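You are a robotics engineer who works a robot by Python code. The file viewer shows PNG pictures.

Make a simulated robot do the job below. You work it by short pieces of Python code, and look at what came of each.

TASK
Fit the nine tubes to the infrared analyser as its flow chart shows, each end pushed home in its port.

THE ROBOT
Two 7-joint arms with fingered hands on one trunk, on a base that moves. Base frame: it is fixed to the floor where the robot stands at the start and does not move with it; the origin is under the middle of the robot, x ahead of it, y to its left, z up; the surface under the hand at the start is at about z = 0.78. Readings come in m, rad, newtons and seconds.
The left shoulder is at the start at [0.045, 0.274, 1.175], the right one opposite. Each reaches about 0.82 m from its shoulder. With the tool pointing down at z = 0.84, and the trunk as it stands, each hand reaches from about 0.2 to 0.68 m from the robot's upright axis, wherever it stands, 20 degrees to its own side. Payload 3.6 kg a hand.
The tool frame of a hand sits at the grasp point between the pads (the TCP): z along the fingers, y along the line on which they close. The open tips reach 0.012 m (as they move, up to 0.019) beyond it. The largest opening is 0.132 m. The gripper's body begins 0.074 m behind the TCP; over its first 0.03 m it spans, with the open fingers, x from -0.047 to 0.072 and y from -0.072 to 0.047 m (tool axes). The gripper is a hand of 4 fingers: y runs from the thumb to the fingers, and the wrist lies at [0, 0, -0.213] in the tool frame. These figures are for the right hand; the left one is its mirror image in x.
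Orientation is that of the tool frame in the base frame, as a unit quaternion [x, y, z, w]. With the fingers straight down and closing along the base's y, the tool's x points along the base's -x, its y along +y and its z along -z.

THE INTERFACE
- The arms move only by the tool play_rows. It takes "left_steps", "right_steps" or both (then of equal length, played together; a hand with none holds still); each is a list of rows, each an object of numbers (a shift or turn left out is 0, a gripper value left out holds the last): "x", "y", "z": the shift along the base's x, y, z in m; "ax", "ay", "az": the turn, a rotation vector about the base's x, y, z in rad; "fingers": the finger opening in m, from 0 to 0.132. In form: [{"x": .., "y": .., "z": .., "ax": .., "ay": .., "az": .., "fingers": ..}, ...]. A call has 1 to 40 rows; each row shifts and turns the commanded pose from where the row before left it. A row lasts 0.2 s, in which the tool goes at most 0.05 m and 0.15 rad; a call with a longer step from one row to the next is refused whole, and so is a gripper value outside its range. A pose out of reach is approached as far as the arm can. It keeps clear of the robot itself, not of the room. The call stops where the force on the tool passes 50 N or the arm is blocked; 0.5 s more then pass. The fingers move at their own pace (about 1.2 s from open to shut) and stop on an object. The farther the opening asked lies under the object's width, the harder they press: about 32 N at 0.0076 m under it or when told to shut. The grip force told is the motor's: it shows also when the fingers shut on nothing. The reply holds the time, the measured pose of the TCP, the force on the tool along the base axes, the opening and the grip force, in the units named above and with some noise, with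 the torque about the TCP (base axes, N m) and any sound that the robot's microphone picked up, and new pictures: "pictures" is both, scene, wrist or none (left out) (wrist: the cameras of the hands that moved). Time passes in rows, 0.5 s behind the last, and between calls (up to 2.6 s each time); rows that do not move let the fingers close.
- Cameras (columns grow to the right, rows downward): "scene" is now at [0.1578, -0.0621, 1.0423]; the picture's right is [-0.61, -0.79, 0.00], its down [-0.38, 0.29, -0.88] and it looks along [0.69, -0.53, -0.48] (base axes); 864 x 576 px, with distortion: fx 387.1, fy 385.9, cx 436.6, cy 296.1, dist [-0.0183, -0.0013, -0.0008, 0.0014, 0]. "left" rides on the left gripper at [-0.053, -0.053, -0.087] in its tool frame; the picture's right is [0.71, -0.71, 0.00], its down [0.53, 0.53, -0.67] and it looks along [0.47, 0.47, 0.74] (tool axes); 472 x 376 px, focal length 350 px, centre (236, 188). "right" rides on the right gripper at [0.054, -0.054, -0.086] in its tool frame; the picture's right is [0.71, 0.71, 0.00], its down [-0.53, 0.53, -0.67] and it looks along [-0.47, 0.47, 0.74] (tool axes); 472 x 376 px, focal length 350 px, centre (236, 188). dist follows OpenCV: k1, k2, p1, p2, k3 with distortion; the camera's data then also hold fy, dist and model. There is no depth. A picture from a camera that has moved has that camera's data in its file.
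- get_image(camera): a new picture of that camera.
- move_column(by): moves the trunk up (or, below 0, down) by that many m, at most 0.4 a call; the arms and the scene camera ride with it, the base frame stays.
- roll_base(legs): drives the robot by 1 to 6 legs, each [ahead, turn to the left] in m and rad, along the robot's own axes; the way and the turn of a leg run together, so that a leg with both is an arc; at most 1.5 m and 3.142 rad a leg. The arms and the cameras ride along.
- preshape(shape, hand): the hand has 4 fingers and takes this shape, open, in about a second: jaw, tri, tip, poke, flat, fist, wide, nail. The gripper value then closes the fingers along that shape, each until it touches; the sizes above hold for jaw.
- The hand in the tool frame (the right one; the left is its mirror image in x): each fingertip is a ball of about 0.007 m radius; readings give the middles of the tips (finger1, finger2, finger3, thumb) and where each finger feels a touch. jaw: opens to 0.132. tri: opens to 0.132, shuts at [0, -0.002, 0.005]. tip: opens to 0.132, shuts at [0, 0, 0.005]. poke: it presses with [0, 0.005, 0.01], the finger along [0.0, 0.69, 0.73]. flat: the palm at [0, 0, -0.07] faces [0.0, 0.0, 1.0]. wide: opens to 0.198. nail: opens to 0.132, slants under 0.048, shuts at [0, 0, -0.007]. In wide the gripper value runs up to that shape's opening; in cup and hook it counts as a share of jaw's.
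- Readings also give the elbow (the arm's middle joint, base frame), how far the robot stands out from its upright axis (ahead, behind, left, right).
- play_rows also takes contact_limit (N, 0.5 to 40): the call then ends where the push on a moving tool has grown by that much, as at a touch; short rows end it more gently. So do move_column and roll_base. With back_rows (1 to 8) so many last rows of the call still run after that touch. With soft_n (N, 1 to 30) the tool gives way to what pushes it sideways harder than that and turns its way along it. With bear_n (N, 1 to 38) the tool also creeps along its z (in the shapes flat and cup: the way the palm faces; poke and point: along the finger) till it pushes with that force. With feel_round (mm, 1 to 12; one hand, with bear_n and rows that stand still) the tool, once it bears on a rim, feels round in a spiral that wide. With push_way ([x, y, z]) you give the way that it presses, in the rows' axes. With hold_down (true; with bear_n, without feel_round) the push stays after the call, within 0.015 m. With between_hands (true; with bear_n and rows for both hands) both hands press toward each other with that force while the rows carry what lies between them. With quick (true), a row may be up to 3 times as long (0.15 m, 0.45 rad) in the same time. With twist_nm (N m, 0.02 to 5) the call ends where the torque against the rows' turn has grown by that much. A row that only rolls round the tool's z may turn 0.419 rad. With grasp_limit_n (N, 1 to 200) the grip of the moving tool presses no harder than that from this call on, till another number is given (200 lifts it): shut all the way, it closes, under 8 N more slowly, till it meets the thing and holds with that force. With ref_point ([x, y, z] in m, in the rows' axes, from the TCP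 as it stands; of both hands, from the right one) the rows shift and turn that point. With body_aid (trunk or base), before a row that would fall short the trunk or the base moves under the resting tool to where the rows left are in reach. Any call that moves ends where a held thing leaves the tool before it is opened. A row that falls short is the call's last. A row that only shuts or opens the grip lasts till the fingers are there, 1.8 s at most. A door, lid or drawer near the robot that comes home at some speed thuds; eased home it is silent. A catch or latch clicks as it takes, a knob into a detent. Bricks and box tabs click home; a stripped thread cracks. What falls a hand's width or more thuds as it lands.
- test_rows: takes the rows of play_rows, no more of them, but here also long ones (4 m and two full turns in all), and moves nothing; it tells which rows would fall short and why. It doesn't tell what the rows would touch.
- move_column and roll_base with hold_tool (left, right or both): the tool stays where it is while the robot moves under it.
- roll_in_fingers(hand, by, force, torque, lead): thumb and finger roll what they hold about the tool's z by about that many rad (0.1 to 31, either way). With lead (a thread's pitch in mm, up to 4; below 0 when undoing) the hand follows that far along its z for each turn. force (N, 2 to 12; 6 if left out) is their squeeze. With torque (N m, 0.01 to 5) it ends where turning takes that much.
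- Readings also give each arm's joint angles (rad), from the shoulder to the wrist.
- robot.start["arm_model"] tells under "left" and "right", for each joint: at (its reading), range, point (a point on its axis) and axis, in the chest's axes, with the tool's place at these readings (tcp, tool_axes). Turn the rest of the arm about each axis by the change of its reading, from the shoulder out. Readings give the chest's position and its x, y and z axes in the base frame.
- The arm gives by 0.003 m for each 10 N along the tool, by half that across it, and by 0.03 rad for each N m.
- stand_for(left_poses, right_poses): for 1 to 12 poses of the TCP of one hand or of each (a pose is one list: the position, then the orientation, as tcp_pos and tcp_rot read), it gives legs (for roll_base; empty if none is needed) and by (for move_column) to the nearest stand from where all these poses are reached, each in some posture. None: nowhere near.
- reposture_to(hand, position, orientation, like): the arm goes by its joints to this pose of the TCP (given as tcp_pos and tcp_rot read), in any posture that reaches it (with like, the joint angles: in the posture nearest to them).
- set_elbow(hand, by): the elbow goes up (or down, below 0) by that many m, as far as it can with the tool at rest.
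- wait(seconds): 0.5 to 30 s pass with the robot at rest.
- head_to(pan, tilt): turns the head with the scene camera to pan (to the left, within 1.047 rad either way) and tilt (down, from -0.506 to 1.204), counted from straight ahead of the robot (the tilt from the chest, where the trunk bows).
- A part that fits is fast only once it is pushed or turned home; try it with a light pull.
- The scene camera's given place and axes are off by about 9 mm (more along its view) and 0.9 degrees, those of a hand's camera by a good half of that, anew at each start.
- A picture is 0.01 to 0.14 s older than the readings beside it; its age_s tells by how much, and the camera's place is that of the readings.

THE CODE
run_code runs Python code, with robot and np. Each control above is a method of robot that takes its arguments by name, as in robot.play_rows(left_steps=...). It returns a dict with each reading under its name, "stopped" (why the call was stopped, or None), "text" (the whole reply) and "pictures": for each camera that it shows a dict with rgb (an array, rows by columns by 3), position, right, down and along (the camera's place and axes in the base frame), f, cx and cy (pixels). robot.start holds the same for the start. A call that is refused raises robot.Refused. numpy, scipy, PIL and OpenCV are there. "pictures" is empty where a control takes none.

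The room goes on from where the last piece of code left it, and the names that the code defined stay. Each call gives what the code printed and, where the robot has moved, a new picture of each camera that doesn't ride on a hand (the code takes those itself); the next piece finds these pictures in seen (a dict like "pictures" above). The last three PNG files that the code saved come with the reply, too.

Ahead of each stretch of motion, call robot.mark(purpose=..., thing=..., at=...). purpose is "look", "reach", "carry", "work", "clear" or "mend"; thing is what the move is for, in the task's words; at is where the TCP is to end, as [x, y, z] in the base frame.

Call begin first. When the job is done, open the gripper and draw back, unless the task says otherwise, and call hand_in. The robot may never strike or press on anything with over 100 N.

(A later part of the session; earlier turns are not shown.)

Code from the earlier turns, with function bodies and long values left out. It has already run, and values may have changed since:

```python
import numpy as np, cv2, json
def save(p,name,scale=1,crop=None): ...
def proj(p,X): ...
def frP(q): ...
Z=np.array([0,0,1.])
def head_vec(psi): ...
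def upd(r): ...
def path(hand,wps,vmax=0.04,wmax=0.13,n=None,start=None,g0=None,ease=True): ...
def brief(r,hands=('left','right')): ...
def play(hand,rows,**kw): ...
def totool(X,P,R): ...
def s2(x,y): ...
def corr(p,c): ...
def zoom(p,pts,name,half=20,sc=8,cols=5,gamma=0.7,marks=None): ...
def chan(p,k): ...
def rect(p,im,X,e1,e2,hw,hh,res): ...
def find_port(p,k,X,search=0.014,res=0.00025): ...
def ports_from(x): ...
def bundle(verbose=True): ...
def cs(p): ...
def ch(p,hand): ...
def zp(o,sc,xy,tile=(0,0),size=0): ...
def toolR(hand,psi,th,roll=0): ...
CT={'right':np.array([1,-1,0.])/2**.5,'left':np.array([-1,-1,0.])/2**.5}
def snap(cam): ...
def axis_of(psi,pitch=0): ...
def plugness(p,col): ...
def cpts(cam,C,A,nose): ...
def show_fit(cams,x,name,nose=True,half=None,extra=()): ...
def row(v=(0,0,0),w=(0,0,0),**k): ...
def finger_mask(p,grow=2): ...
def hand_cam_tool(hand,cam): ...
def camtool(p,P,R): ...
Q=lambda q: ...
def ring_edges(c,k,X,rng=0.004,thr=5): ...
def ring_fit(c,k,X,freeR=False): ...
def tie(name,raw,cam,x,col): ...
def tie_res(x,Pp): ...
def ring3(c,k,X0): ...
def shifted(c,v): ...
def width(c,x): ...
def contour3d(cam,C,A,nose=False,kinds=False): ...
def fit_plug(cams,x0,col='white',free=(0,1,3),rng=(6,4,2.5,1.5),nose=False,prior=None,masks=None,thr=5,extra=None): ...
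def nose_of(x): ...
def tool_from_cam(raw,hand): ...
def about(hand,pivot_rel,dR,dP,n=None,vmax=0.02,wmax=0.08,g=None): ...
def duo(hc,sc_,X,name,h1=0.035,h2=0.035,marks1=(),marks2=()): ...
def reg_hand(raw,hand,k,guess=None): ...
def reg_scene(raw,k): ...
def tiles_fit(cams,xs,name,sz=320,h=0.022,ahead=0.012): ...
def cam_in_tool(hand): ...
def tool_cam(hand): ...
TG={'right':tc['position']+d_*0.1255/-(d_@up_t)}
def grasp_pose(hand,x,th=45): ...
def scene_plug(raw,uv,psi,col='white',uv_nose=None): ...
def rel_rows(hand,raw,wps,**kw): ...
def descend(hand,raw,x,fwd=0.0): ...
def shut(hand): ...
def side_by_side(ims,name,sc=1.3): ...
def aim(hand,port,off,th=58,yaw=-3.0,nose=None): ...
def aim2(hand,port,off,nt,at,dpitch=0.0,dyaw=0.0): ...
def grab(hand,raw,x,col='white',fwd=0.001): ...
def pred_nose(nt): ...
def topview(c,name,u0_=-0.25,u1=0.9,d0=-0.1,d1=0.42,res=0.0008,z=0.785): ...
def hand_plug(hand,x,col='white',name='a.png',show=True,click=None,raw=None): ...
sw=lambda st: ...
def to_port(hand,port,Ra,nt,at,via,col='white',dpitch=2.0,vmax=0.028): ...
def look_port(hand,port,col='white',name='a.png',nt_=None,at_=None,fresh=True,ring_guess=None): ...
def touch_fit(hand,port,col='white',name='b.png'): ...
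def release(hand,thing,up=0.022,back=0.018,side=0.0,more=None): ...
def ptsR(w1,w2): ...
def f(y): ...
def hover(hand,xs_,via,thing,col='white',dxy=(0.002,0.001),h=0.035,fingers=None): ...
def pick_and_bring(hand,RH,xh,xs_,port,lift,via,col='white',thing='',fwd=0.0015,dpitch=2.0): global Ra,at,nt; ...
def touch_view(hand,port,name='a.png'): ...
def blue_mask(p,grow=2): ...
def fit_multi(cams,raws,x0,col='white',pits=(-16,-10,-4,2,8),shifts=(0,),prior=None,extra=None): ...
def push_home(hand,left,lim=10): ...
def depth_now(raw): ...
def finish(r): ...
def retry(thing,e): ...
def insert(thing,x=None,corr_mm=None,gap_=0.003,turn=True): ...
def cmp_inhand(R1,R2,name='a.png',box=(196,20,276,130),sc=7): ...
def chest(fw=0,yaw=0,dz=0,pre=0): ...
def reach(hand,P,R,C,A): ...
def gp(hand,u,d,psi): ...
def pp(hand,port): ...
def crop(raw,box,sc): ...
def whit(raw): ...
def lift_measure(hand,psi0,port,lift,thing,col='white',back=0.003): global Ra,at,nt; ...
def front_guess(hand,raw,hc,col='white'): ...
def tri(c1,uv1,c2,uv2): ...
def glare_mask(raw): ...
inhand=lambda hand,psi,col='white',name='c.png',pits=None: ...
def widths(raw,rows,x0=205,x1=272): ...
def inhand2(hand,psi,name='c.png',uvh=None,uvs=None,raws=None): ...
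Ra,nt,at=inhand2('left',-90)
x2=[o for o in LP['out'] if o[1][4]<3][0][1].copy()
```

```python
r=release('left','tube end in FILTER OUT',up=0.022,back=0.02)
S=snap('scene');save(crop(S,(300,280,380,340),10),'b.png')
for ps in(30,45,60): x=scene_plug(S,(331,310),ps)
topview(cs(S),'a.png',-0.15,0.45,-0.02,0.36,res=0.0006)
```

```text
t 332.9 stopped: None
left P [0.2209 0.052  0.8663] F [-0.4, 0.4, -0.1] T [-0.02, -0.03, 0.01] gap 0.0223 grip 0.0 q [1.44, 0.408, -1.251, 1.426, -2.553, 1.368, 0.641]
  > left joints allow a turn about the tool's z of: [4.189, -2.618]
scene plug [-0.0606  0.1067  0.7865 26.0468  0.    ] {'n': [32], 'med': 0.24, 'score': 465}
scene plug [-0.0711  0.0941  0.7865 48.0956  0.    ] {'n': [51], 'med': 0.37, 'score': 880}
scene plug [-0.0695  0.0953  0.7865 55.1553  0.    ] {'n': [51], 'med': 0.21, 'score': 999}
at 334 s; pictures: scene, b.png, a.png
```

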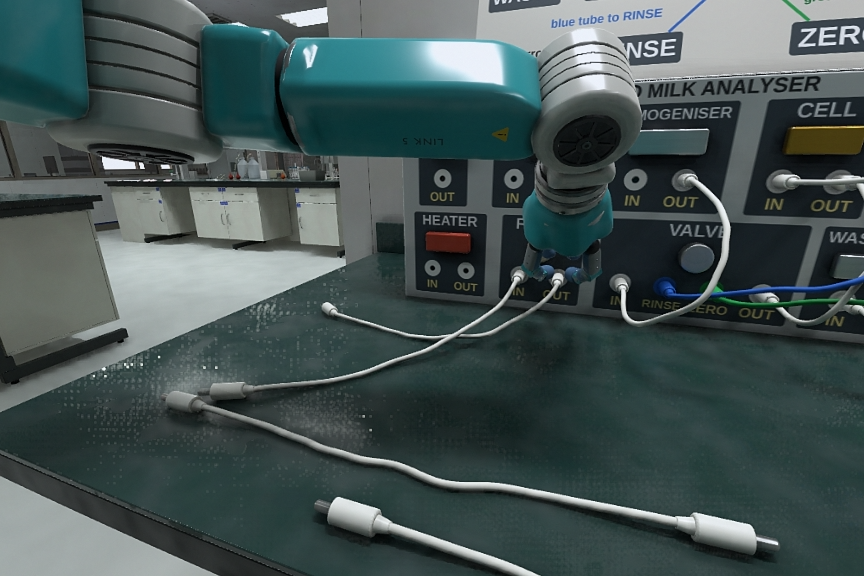

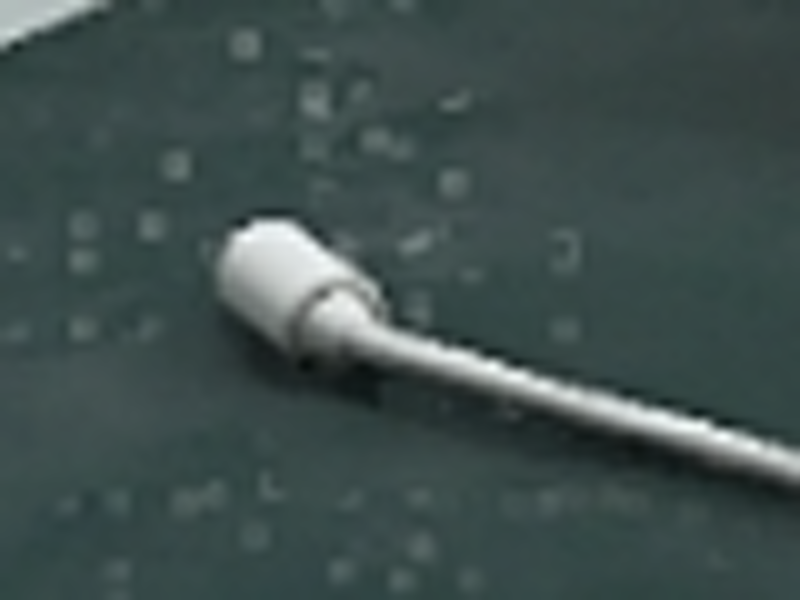

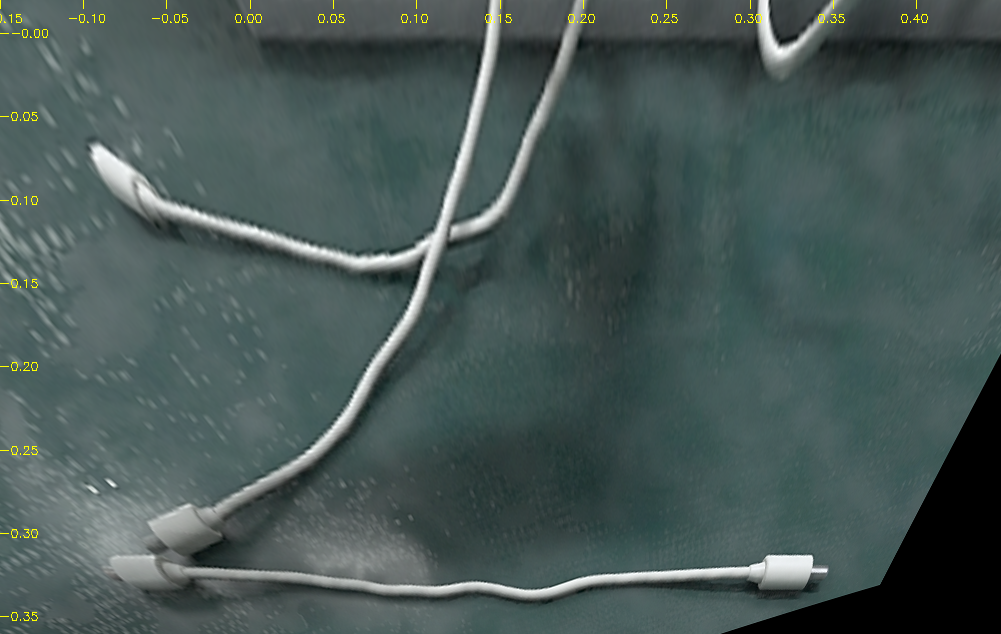

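```python
xs_=x
xh,RH=hover('left',xs_,[([0.175,0.10,0.888],14,47),([0.03,0.125,0.875],48,45)],'free end of the FILTER OUT tube',dxy=(0.001,0.002))
```

```text
11 every row is in reach
t 336.5 stopped: None
left P [-0.0533  0.1033  0.8336] F [0.5, -0.6, -0.1] T [-0.03, -0.02, 0.01] gap 0.0223 grip 0.1 q [1.468, 0.836, -1.508, 1.634, -2.265, 1.691, 1.328]
  > left joints allow a turn about the tool's z of: [4.538, -2.094]
hand plug [-0.0678  0.1005  0.787  54.0022  0.    ] {'n': [36], 'med': 0.27, 'score': 649}
at 337 s; pictures: scene, a.png
```

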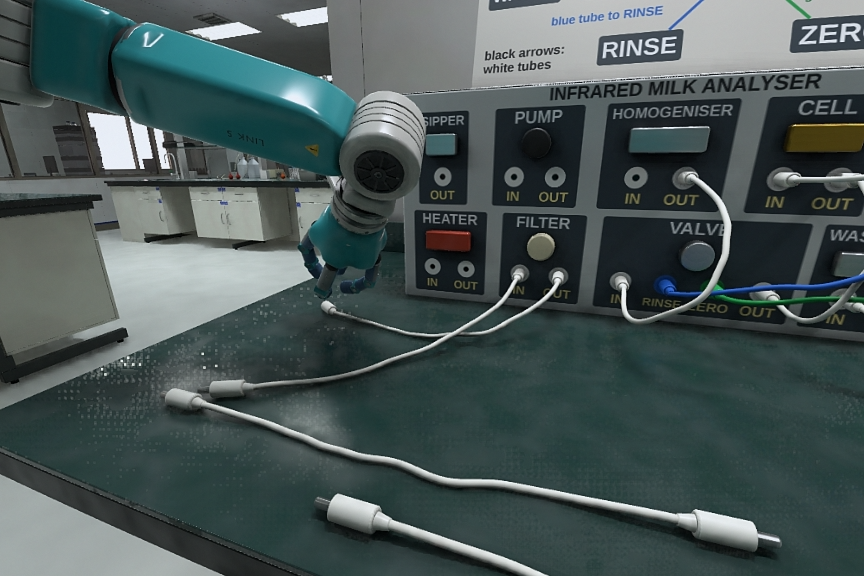

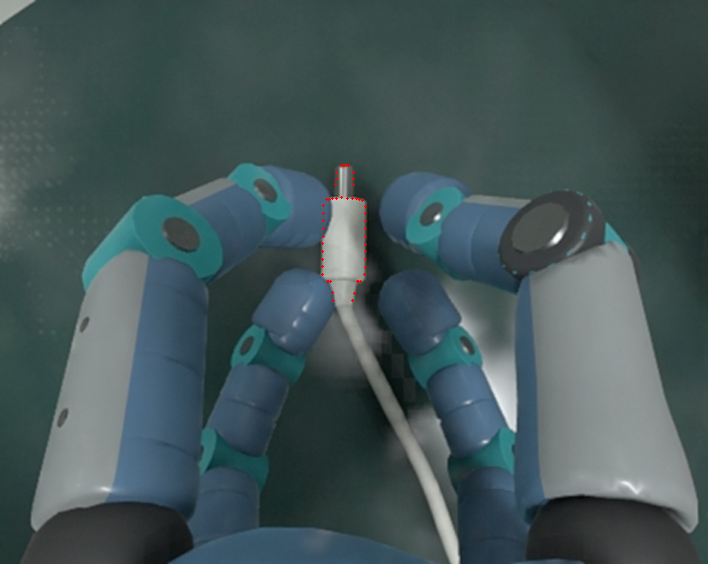

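```python
def grab(hand,raw,x,col='white',fwd=0.0015):
    r=descend(hand,raw,x,fwd);Ra=r['pictures'][hand];ca=ch(Ra,hand)
    xx,i=fit_plug([ca],x,col=col,nose=True,masks=[finger_mask(Ra,2)|glare_mask(Ra)]);uv=proj(ca,frP(xx[:3]))
    want=proj(tool_cam(hand),TG[hand]);e=(uv-want)*(0.1376 if hand=='left' else 0.1255)/350
    print('at touch',uv.round(1),xx[3].round(1),i,round(ca['position'][2],4),e)
    if abs(e[0])>0.0016 or not(0.0009<e[1]<0.0031) or i['score']<400 or not r['stopped']:
        print('OFF TARGET',e);side_by_side([Ra],'b.png',1.6);globals()['TOUCH']=(xx,Ra,e);return None
    r=shut(hand);side_by_side([Ra,r['pictures'][hand]],'b.png',1.0)
    ft=np.array(r[hand+'_fingertips']);w=abs(ft[1,1])+abs(ft[2,0]);print('lower tips',round(w,4),'finger1 z',ft[0,2])
    if not(0.0192<w<0.0225) or ft[0,2]>0.0075: print('CHECK SET');return None
    return r
r=grab('left',RH,xh,fwd=0.0016)
if r: lift_measure('left',xh[3],'PUMP_IN',[([-0.03,0.105,0.865],30,45),([0.02,0.112,0.91],-10,45),([0.06,0.115,0.935],-40,45)],'tube from FILTER OUT to PUMP IN')
```

```text
t 338.9 stopped: stopped in row 8 (left hand): the force on the tool changed by as much as was asked; the commanded pose now lies on the row's line, as far along as the tool got
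left P [-0.0542  0.1102  0.7997] F [0.9, -0.8, 1.6] T [-0.04, 0.03, 0.01] gap 0.0223 grip 0.0 q [1.412, 0.82, -1.534, 1.634, -2.318, 1.658, 1.365]
  > left_touch: [-, [0.0035, 0.0218, 0.009], [0.0219, 0.0041, 0.0097], -]
  > left joints allow a turn about the tool's z of: [4.712, -2.094]
  > stopped in row 8 (left hand): the force on the tool changed by as much as was asked; the commanded pose now lies on the row's line, as far along as the tool got
at touch [242.4 143.8] 53.4 {'n': [40], 'med': 0.31, 'score': 687} 0.9242 [0.0018 0.0021]
OFF TARGET [0.0018 0.0021]
at 339 s; pictures: scene, b.png
```

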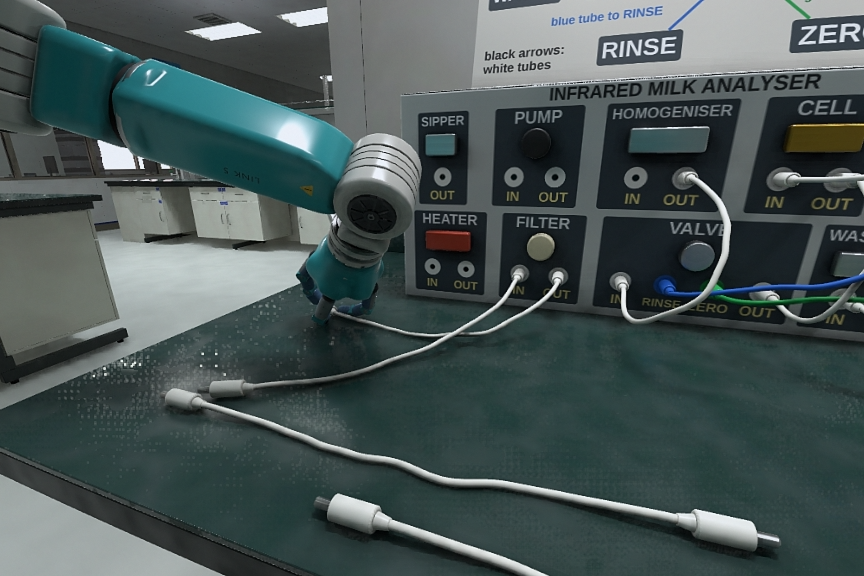

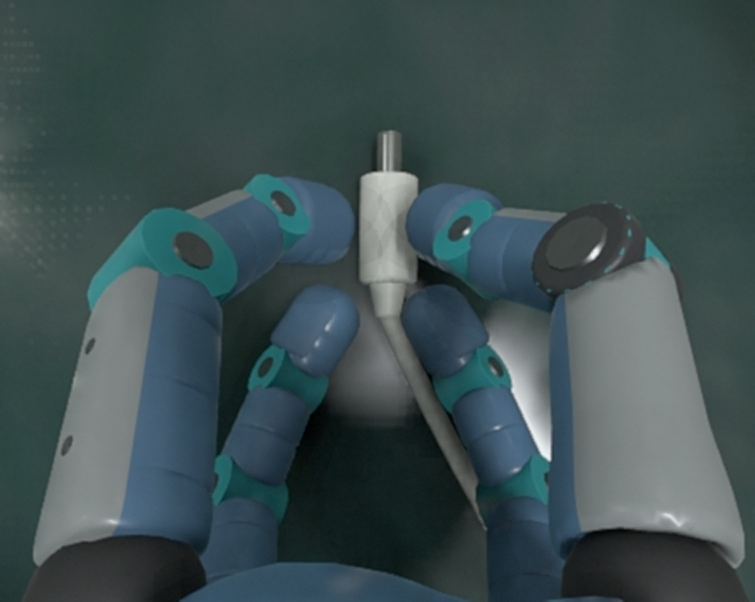

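```python
def recentre_shut(hand,psi,e,want=0.002):
    A=head_vec(psi);l=np.cross(Z,A)
    r=play(hand,[row(-l*e[0]*0.85+A*(want-e[1])),row(fingers=0.0),row(),row(),row()],bear_n=5,push_way=[0,0,-1],grasp_limit_n=30,pictures='wrist')
    side_by_side([TOUCH[1],r['pictures'][hand]],'b.png',1.0)
    ft=np.array(r[hand+'_fingertips']);w=abs(ft[1,1])+abs(ft[2,0]);print(ft,'lower tips',round(w,4))
    if not(0.0192<w<0.0225) or ft[0,2]>0.0075: print('CHECK SET');return None
    return r
r=recentre_shut('left',xh[3],TOUCH[2])
if r: lift_measure('left',xh[3],'PUMP_IN',[([-0.03,0.105,0.865],30,45),([0.02,0.112,0.91],-10,45),([0.06,0.115,0.935],-40,45)],'tube from FILTER OUT to PUMP IN')
```

```text
t 341.1 stopped: None
left P [-0.0534  0.1094  0.798 ] F [0.8, -0.3, 5.5] T [0.04, -0.03, 0.0] gap 0.0024 grip 4.8 q [1.41, 0.813, -1.534, 1.625, -2.323, 1.656, 1.367]
  > left_touch: [-, [0.0036, 0.008, 0.007], [0.0082, 0.0032, 0.0048], [-0.0005, -0.0031, 0.0064]]
  > left joints allow a turn about the tool's z of: [4.712, -2.094]
[[-0.0077  0.0001  0.0067]
 [-0.0002  0.0113  0.0044]
 [ 0.0107 -0.0007  0.0052]
 [-0.0004 -0.0059  0.0053]] lower tips 0.022
t 344.8 stopped: None
left P [0.0587 0.1141 0.9328] F [-0.1, -0.1, -0.8] T [0.0, -0.01, 0.0] gap 0.0024 grip 13.3 q [1.585, 1.257, -1.497, 1.902, -1.73, 0.621, -0.34]
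  > left_touch: [-, [0.0019, 0.0081, 0.0099], [0.007, 0.0026, 0.0088], -]
  > left joints allow a turn about the tool's z of: [2.618, -3.316]
[[-0.0074, 0.0005, 0.005], [-0.0007, 0.0101, 0.0041], [0.0094, -0.0005, 0.0037], [0.0001, -0.0047, 0.0044]]
729 [  0.068    0.0971   0.9197 -46.6634  -4.8707] [22, 33] 0.43 0
728 [  0.068    0.0973   0.9197 -45.9127  -5.0415] [24, 33] 0.55 0
700 [  0.0681   0.0972   0.9196 -46.2238  -5.3225] [21, 33] 0.34 0
nose [-0.0153 -0.0115  0.0426] axis [-0.3719 -0.5352  0.7585] along 0.0442 pinch height -0.013 rel pitch -4.7
at 346 s; pictures: scene, b.png, c.png
```

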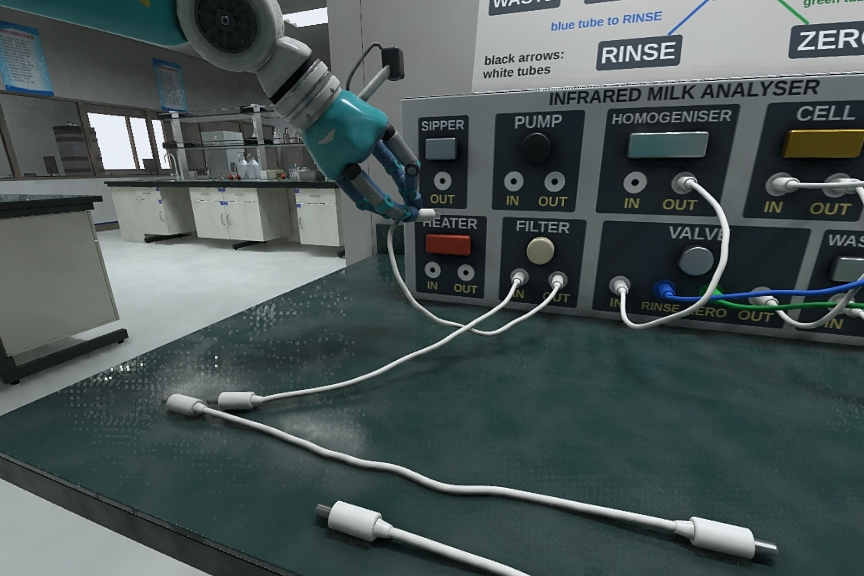

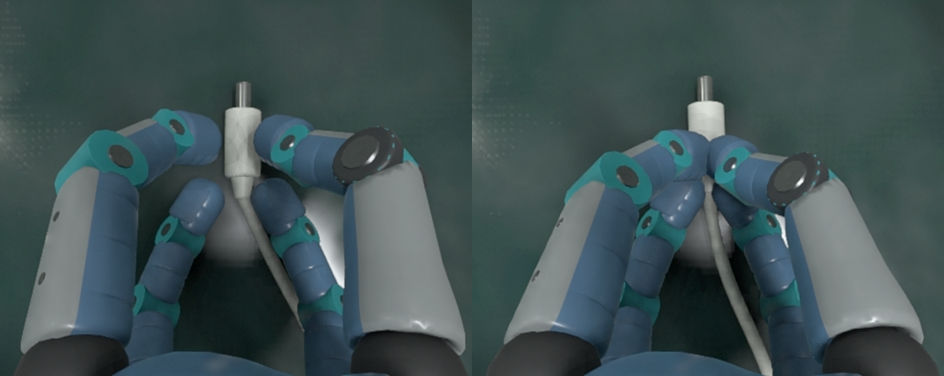

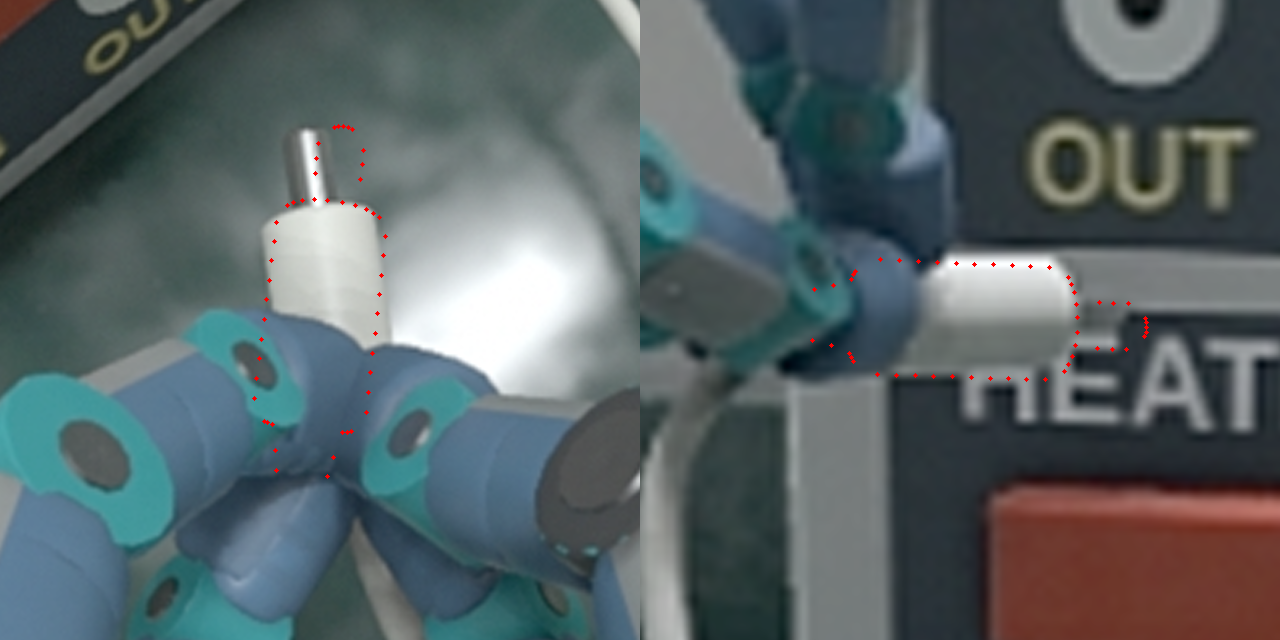

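```python
Ra,nt,at=inhand2('left',-32)
save(np.hstack([crop(Ra,(176,50,304,178),5),crop(snap('scene'),(380,180,460,260),8)]),'a.png')
```

```text
693 [  0.0724   0.1063   0.921  -23.689   -7.1856] [8, 34] 0.31 -0.002
686 [  0.073    0.1057   0.9209 -22.9712  -7.1469] [7, 33] 0.24 0
682 [  0.0729   0.1056   0.9209 -23.158   -7.1692] [8, 33] 0.28 0
nose [-0.0144 -0.0096  0.0403] axis [-0.6126 -0.2188  0.7595] along 0.0415 pinch height -0.011 rel pitch -7.0
at 351 s; pictures: c.png, a.png
```

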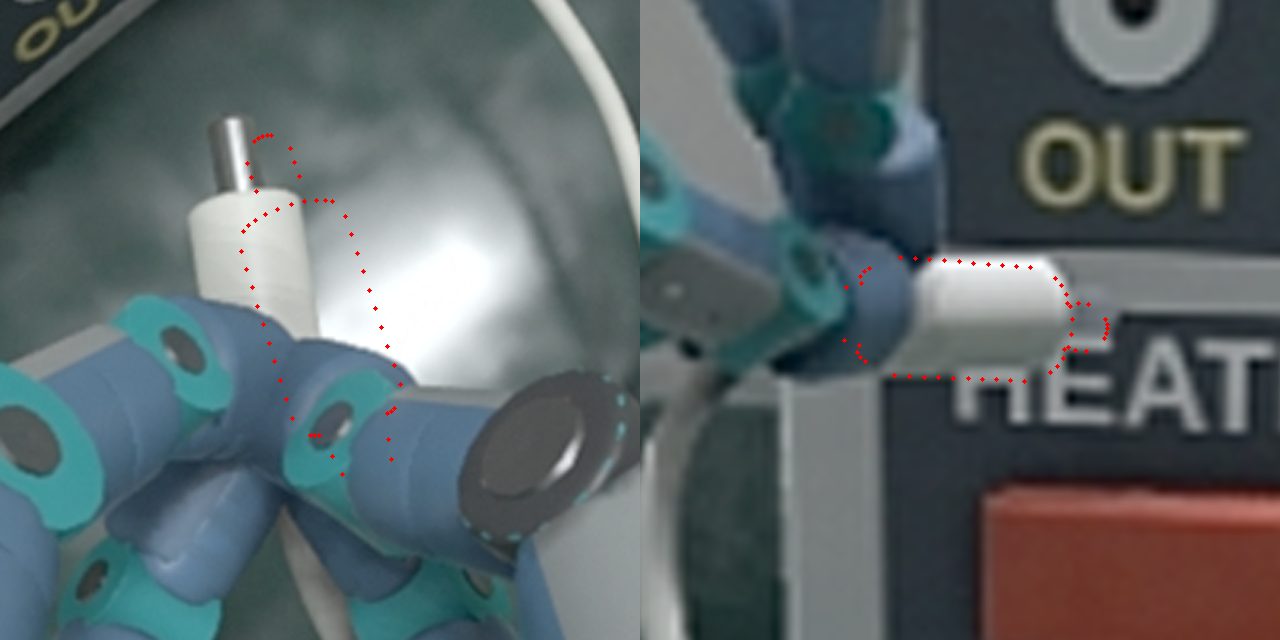

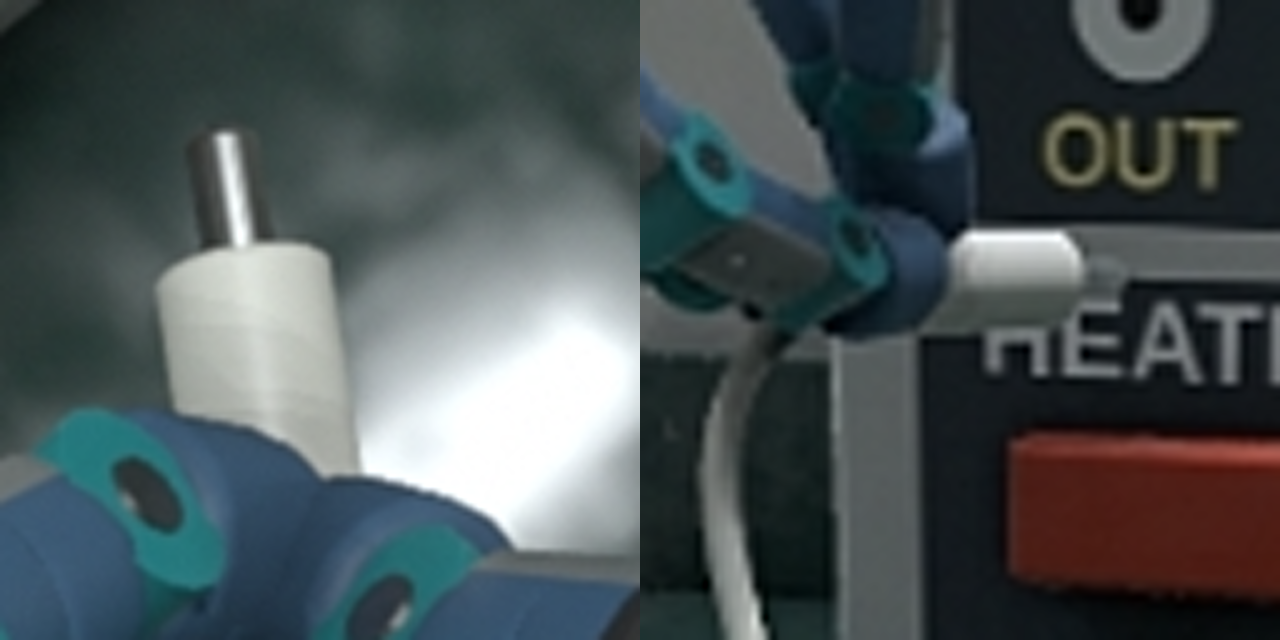

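```python
Ra,nt,at=inhand2('left',-32,uvh=(220.3,78),uvs=(439.5,214.2))
```

```text
ray gap [-0.7  0.3 -0.2]
1084 [  0.069    0.0977   0.9199 -31.3326  -6.2974] [27, 33] 0.24 0.0006
1007 [  0.0689   0.0979   0.9205 -31.3028  -2.4418] [27, 31] 0.18 0.0006
nose [-0.0186 -0.0073  0.0426] axis [-0.5441 -0.3326  0.7703] along 0.0453 pinch height -0.0124 rel pitch -6.1
at 351 s; pictures: c.png
```

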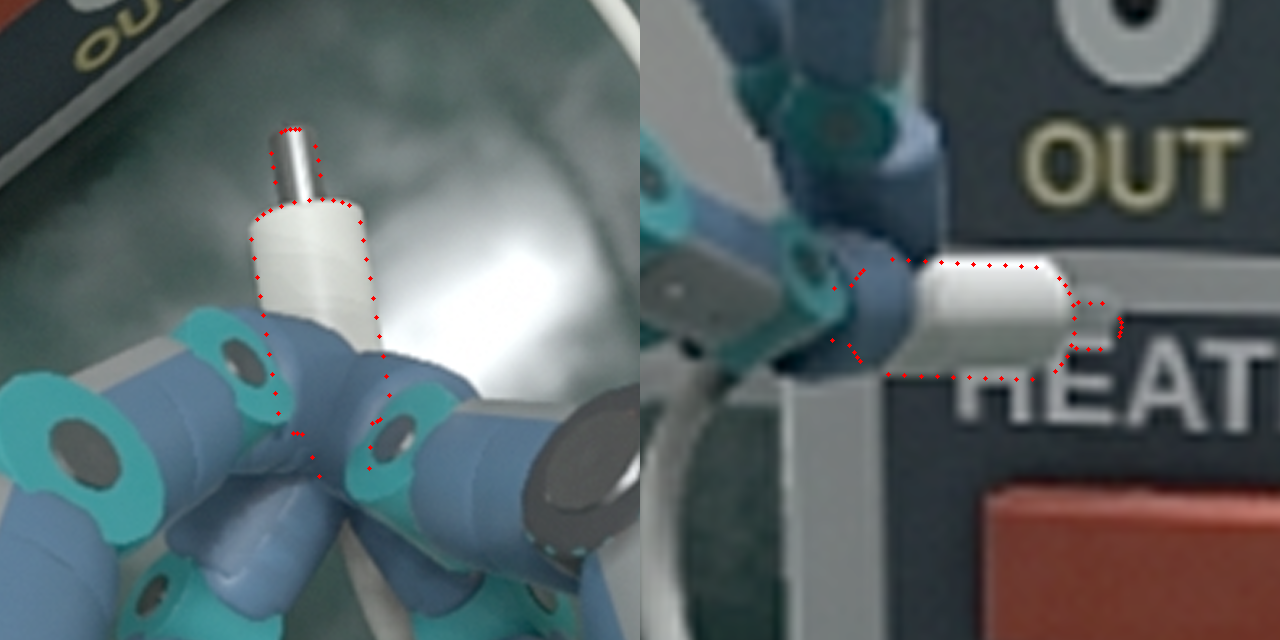

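```python
up_=(CT['left']-np.array([0,0,1.]))/2**.5
at=at+up_*0.035;at/=np.linalg.norm(at);nt=nt+up_*0.0009
to_port('left','PUMP_IN',Ra,nt,at,[([0.115,0.098,0.96],-20,49)])
cmp_inhand(Ra,LP['raw'],name='b.png',box=(188,50,268,146))
```

```text
[-8.6345 51.1738] [0.1551 0.055  0.9677]
8 every row is in reach
t 353.0 stopped: None
left P [0.1552 0.0545 0.9661] F [-0.2, 0.0, 0.1] T [-0.04, -0.02, 0.04] gap 0.0024 grip 20.8 q [1.679, 0.798, -1.424, 1.714, -2.288, 1.133, 0.578]
  > left_touch: [-, [0.0027, 0.0073, 0.0093], [0.0072, 0.0028, 0.0082], -]
  > left joints allow a turn about the tool's z of: [4.363, -3.142]
[[-0.0058, 0.0001, 0.0051], [-0.0007, 0.0101, 0.0041], [0.0094, -0.0005, 0.0037], [0.0005, -0.0026, 0.0036]]
ring [-1.6 -1.2  1.3] (60, 0.05)
632 [-0.5 14.2] [31] 0.11 nose-port mm [-0.6 10.8  7.2]
580 [0.1 4. ] [30] 0.26 nose-port mm [-0.6  9.  -0.7]
508 [3.8 3.6] [32] 0.23 nose-port mm [-2.1  9.  -1. ]
predicted [-1.   9.  -2.4]
[(80, np.float64(221.2), np.float64(3.82)), (86, np.float64(222.1), np.float64(3.82)), (92, np.float64(223.1), np.float64(3.94)), (98, np.float64(223.7), np.float64(3.34)), (104, np.float64(225.3), np.float64(32.88)), (110, np.float64(224.9), np.float64(34.97)), (116, np.float64(225.6), np.float64(34.87)), (122, np.float64(226.5), np.float64(35.11)), (128, np.float64(227.1), np.float64(34.35)), (134, np.float64(226.8), np.float64(9.75))]
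[(80, np.float64(221.7), np.float64(3.23)), (86, np.float64(222.6), np.float64(3.33)), (92, np.float64(223.5), np.float64(3.32)), (98, np.float64(231.3), np.float64(17.01)), (104, np.float64(225.3), np.float64(34.16)), (110, np.float64(225.7), np.float64(36.23)), (116, np.float64(226.6), np.float64(36.45)), (122, np.float64(227.4), np.float64(36.45)), (128, np.float64(228.4), np.float64(36.39)), (134, np.float64(234.6), np.float64(24.9))]
at 354 s; pictures: scene, a.png, b.png
```

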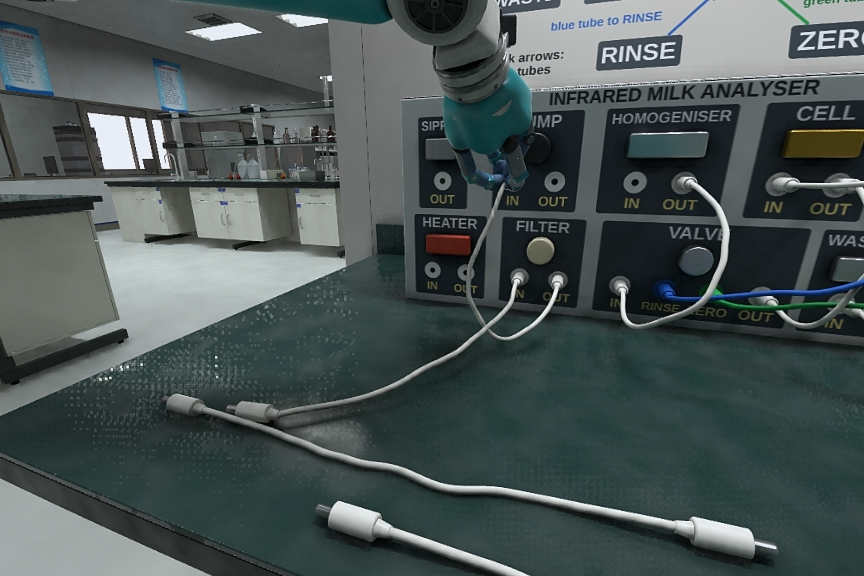

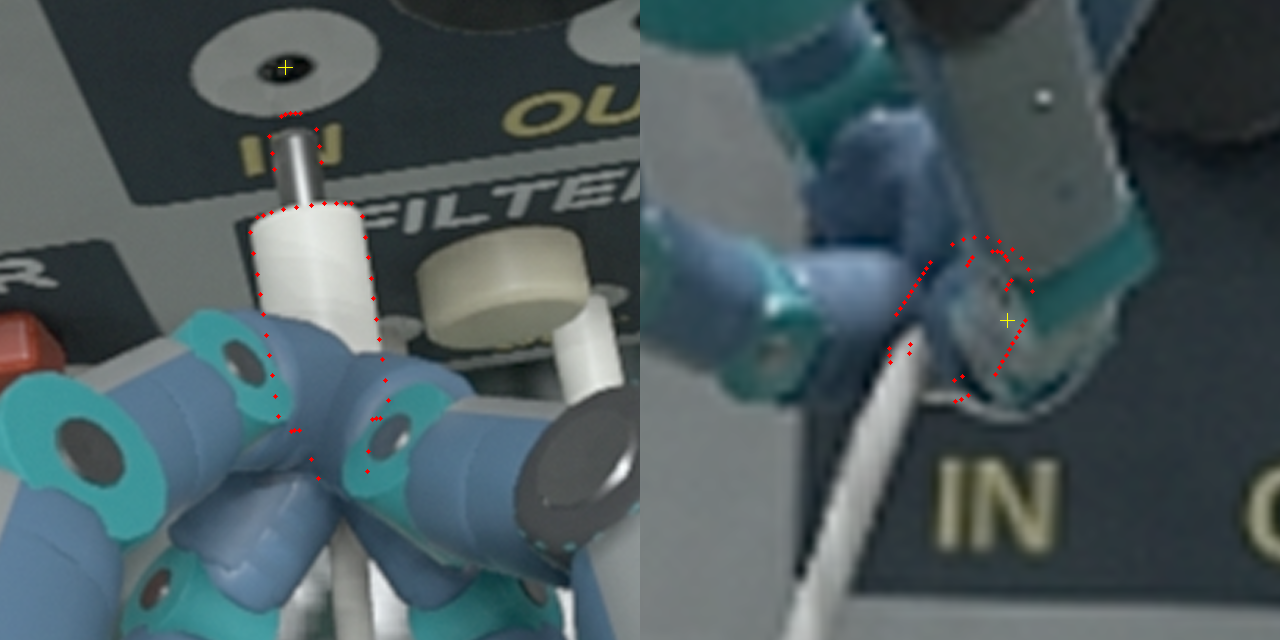

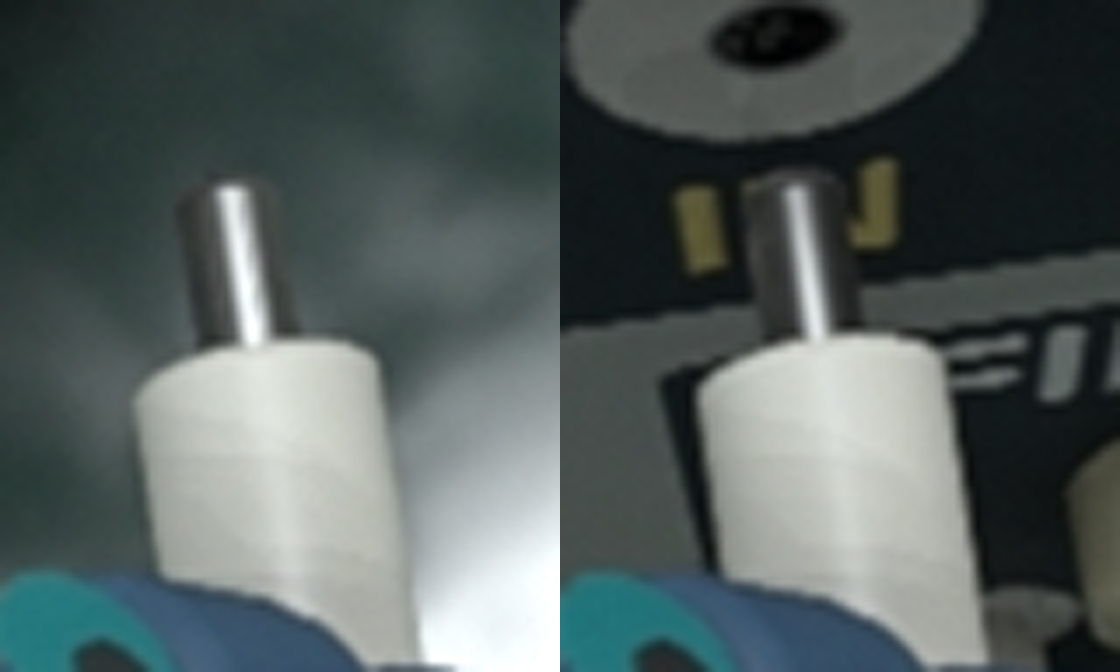

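```python
x2=[o for o in LP['out'] if o[1][4]<6][0][1].copy();x2[4]=2.0
r=insert('tube end into PUMP IN',x=x2,corr_mm=[-0.7,9.0,-1.2])
```

```text
t 356.3 stopped: stopped in row 9 (left hand): the force on the tool changed by as much as was asked; the commanded pose now lies on the row's line, as far along as the tool got
left P [0.1563 0.0438 0.9649] F [-0.4, 0.7, -0.3] T [0.02, -0.02, -0.02] gap 0.0023 grip 28.9 q [1.679, 0.78, -1.419, 1.66, -2.272, 1.11, 0.539]
  > left_touch: [-, [0.003, 0.0078, 0.0105], [0.0073, 0.0028, 0.0084], -]
  > left joints allow a turn about the tool's z of: [4.363, -3.142]
  > stopped in row 9 (left hand): the force on the tool changed by as much as was asked; the commanded pose now lies on the row's line, as far along as the tool got
nose (if fixed in hand) mm [ 2.8 -2.7 -0.9]
(55, 0.04) [ 2.  -0.7 -0.5]
at 356 s; pictures: scene, a.png
```

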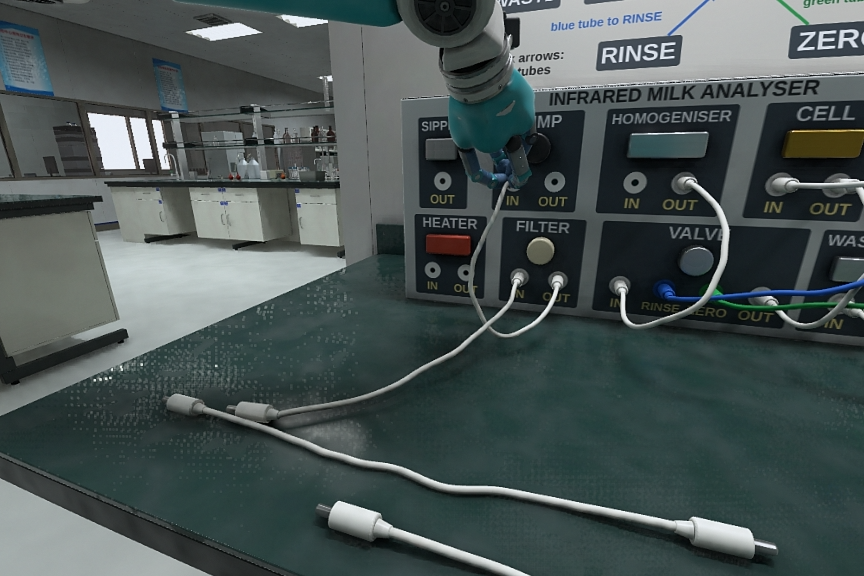

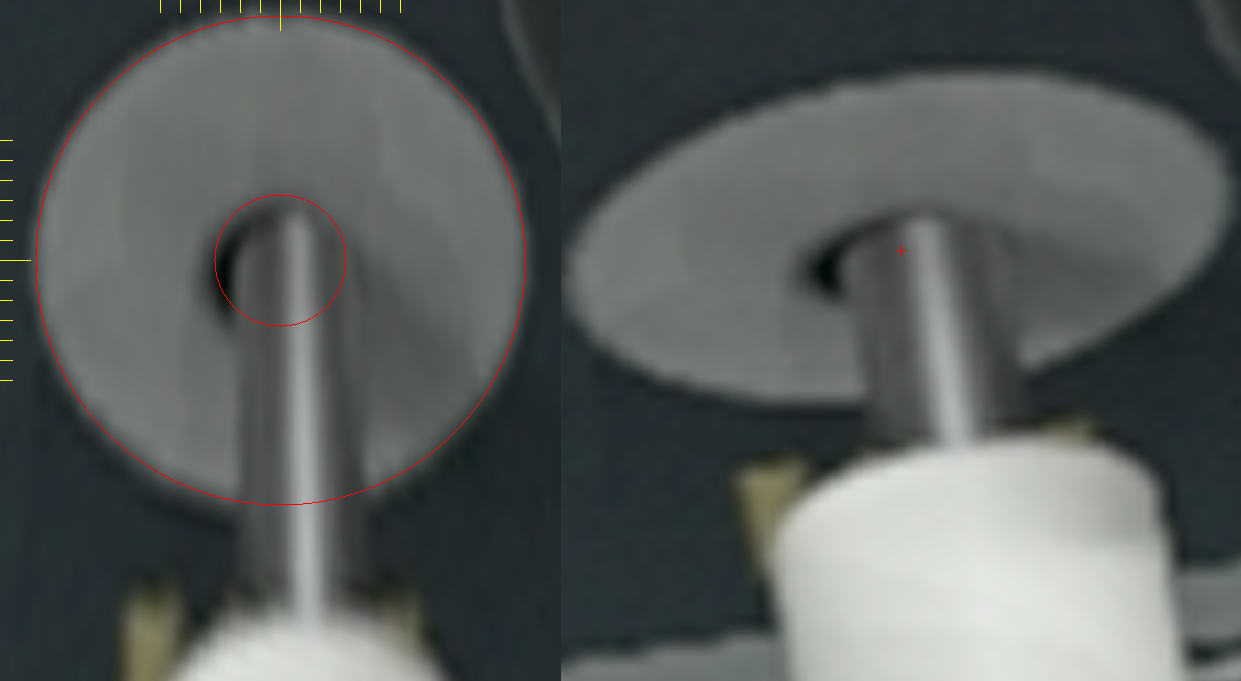

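```python
r=retry('tube end into PUMP IN',[1.1,0,0.1])
```

```text
t 359.0 stopped: stopped in row 10 (left hand): the force on the tool changed by as much as was asked; the commanded pose now lies on the row's line, as far along as the tool got
left P [0.1554 0.0326 0.9668] F [-2.7, -0.2, -1.1] T [-0.01, 0.0, 0.04] gap 0.0026 grip 29.7 q [1.676, 0.766, -1.417, 1.614, -2.272, 1.091, 0.513]
  > left_touch: [-, [0.0029, 0.0088, 0.0092], [0.0071, 0.0024, 0.0086], -]
  > left joints allow a turn about the tool's z of: [4.189, -3.142]
  > heard: snap
  > stopped in row 10 (left hand): the force on the tool changed by as much as was asked; the commanded pose now lies on the row's line, as far along as the tool got
nose (if fixed in hand) mm [ -1.6 -10.9  -0.1]
at 359 s; pictures: scene, a.png
```

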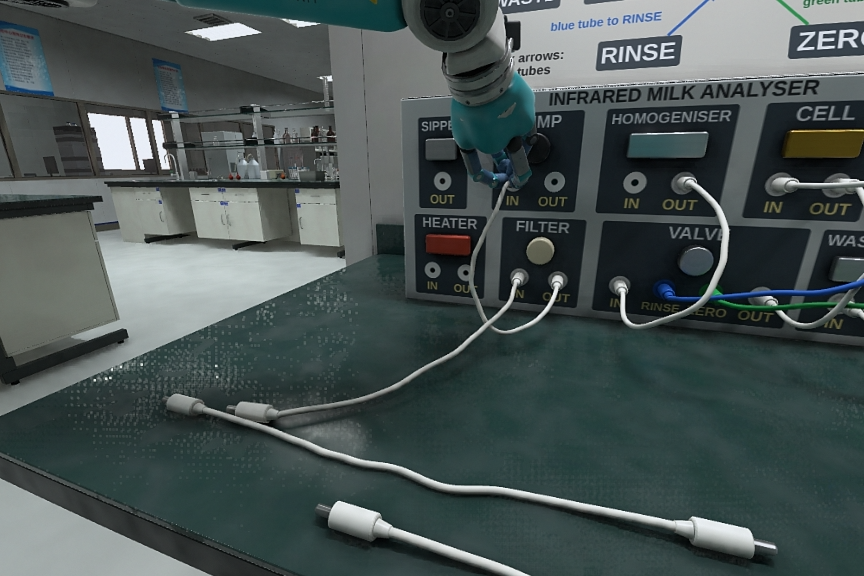

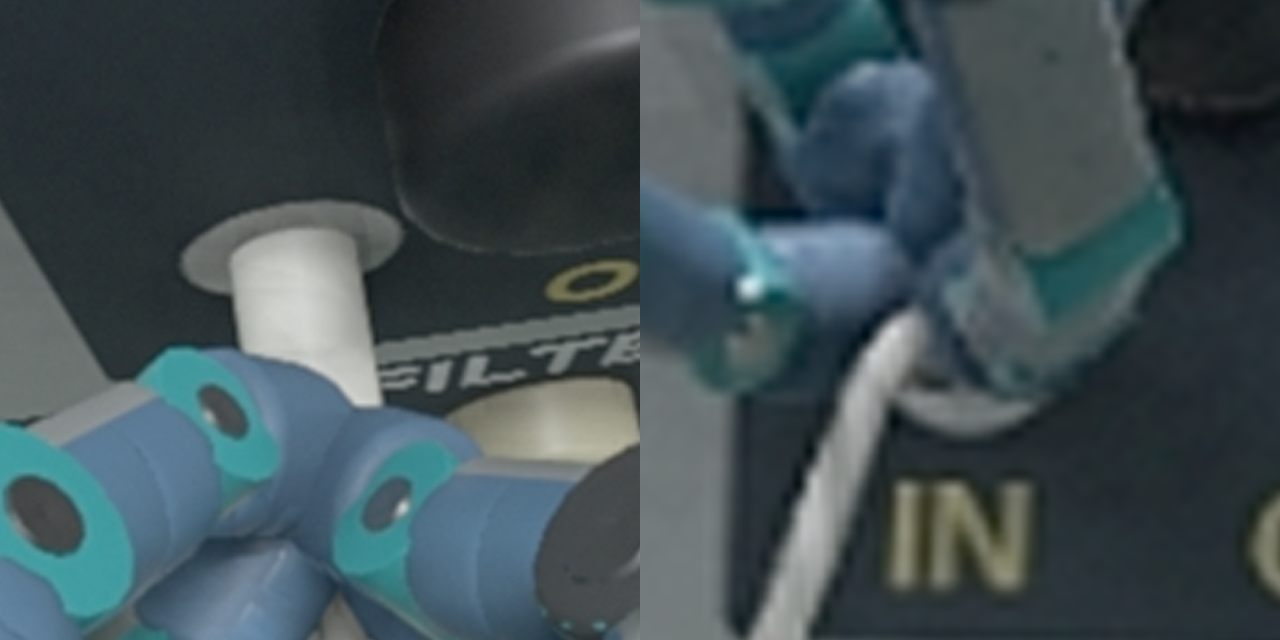

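```python
r=release('left','tube end in PUMP IN',up=0.014,back=0.028,side=-0.003)
S=snap('scene');c=cs(S);save(crop(S,(150,370,310,450),7),'b.png')
x1L=scene_plug(S,(183,404),90,uv_nose=(163,400));xB=scene_plug(S,(255,411),100,uv_nose=(228,408))
x2L=scene_plug(S,(352,520),90,uv_nose=(316,510));x1R=scene_plug(S,(720,538),-90,uv_nose=(776,548))
topview(c,'a.png',-0.15,0.45,0.02,0.42,res=0.0006)
```

```text
t 360.4 stopped: None
left P [0.15   0.0596 0.9808] F [0.1, -0.9, 0.2] T [0.02, -0.04, 0.03] gap 0.022 grip 0.0 q [1.691, 0.824, -1.398, 1.744, -2.267, 1.157, 0.559]
  > left joints allow a turn about the tool's z of: [4.363, -3.142]
scene plug [-0.058   0.3245  0.7865 90.6129  0.    ] {'n': [51], 'med': 0.3, 'score': 799}
scene plug [ 0.0043  0.3136  0.7865 99.1575  0.    ] {'n': [43], 'med': 0.14, 'score': 775}
scene plug [ 0.1324  0.3765  0.7865 90.1051  0.    ] {'n': [51], 'med': 0.15, 'score': 1035}
scene plug [  0.3196   0.3249   0.7865 -89.9523   0.    ] {'n': [51], 'med': 0.25, 'score': 883}
at 360 s; pictures: scene, b.png, a.png
```

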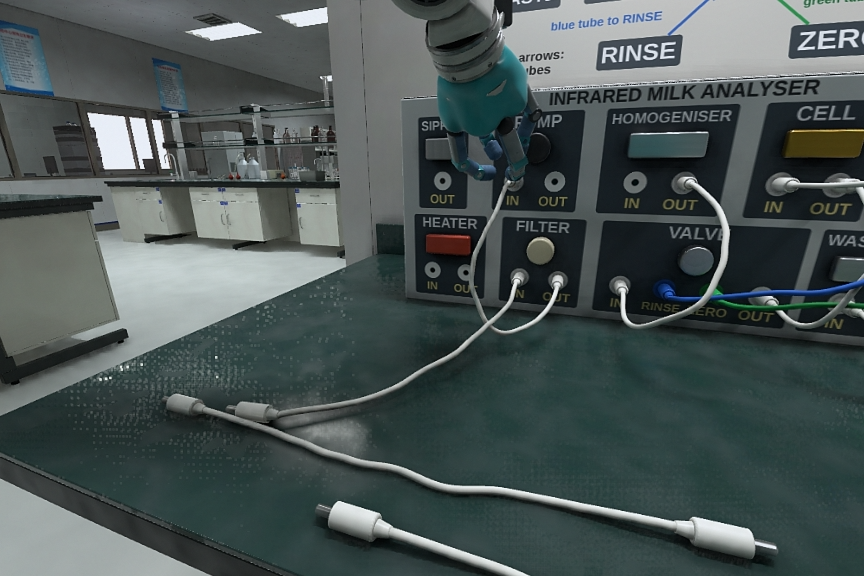

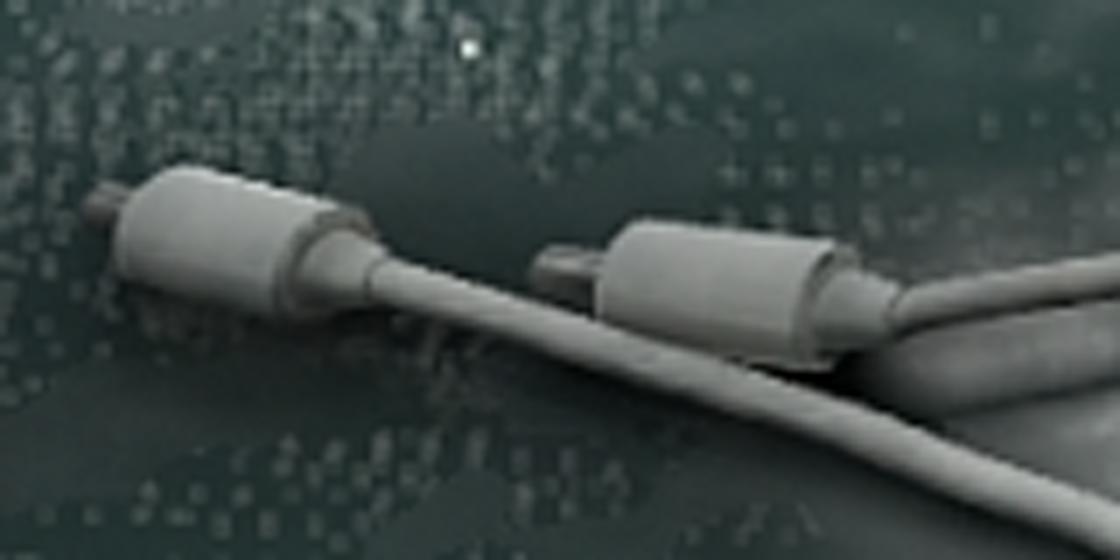

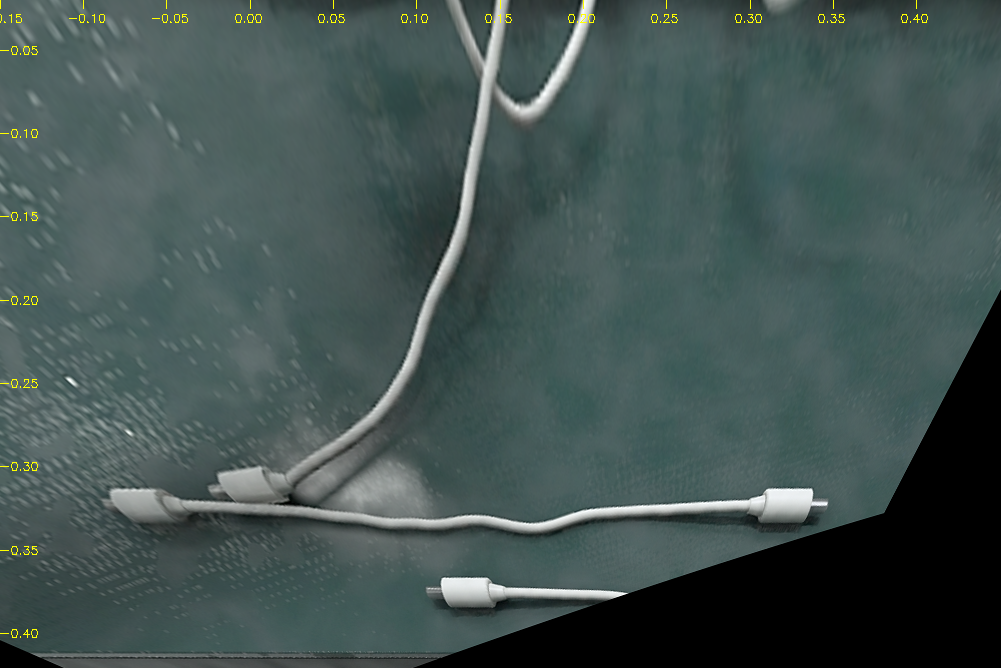

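```python
xs_=x1L+[0,0,0,7,0]
xh,RH=hover('left',xs_,[([0.125,0.15,0.995],18,48),([0.015,0.28,0.91],78,45)],'left plug of the next white tube',dxy=(0.002,0.002))
if xh is not None: xh,RH=hand_plug('left',x1L+[0.002,0.002,0,0,0],raw=RH)
```

```text
17 every row is in reach
t 364.3 stopped: None
left P [-0.0403  0.3244  0.8329] F [0.0, -0.5, -0.4] T [0.04, 0.03, -0.01] gap 0.0221 grip 0.1 q [1.871, 0.754, -2.019, 2.046, -1.443, 1.656, 2.454]
  > left joints allow a turn about the tool's z of: [5.411, -0.524]
hand plug [-0.0551  0.3275  0.787  89.6293  0.    ] {'n': [46], 'med': 0.26, 'score': 810}
hand plug [-0.0551  0.3275  0.787  89.6195  0.    ] {'n': [46], 'med': 0.26, 'score': 811}
at 364 s; pictures: scene, a.png
```

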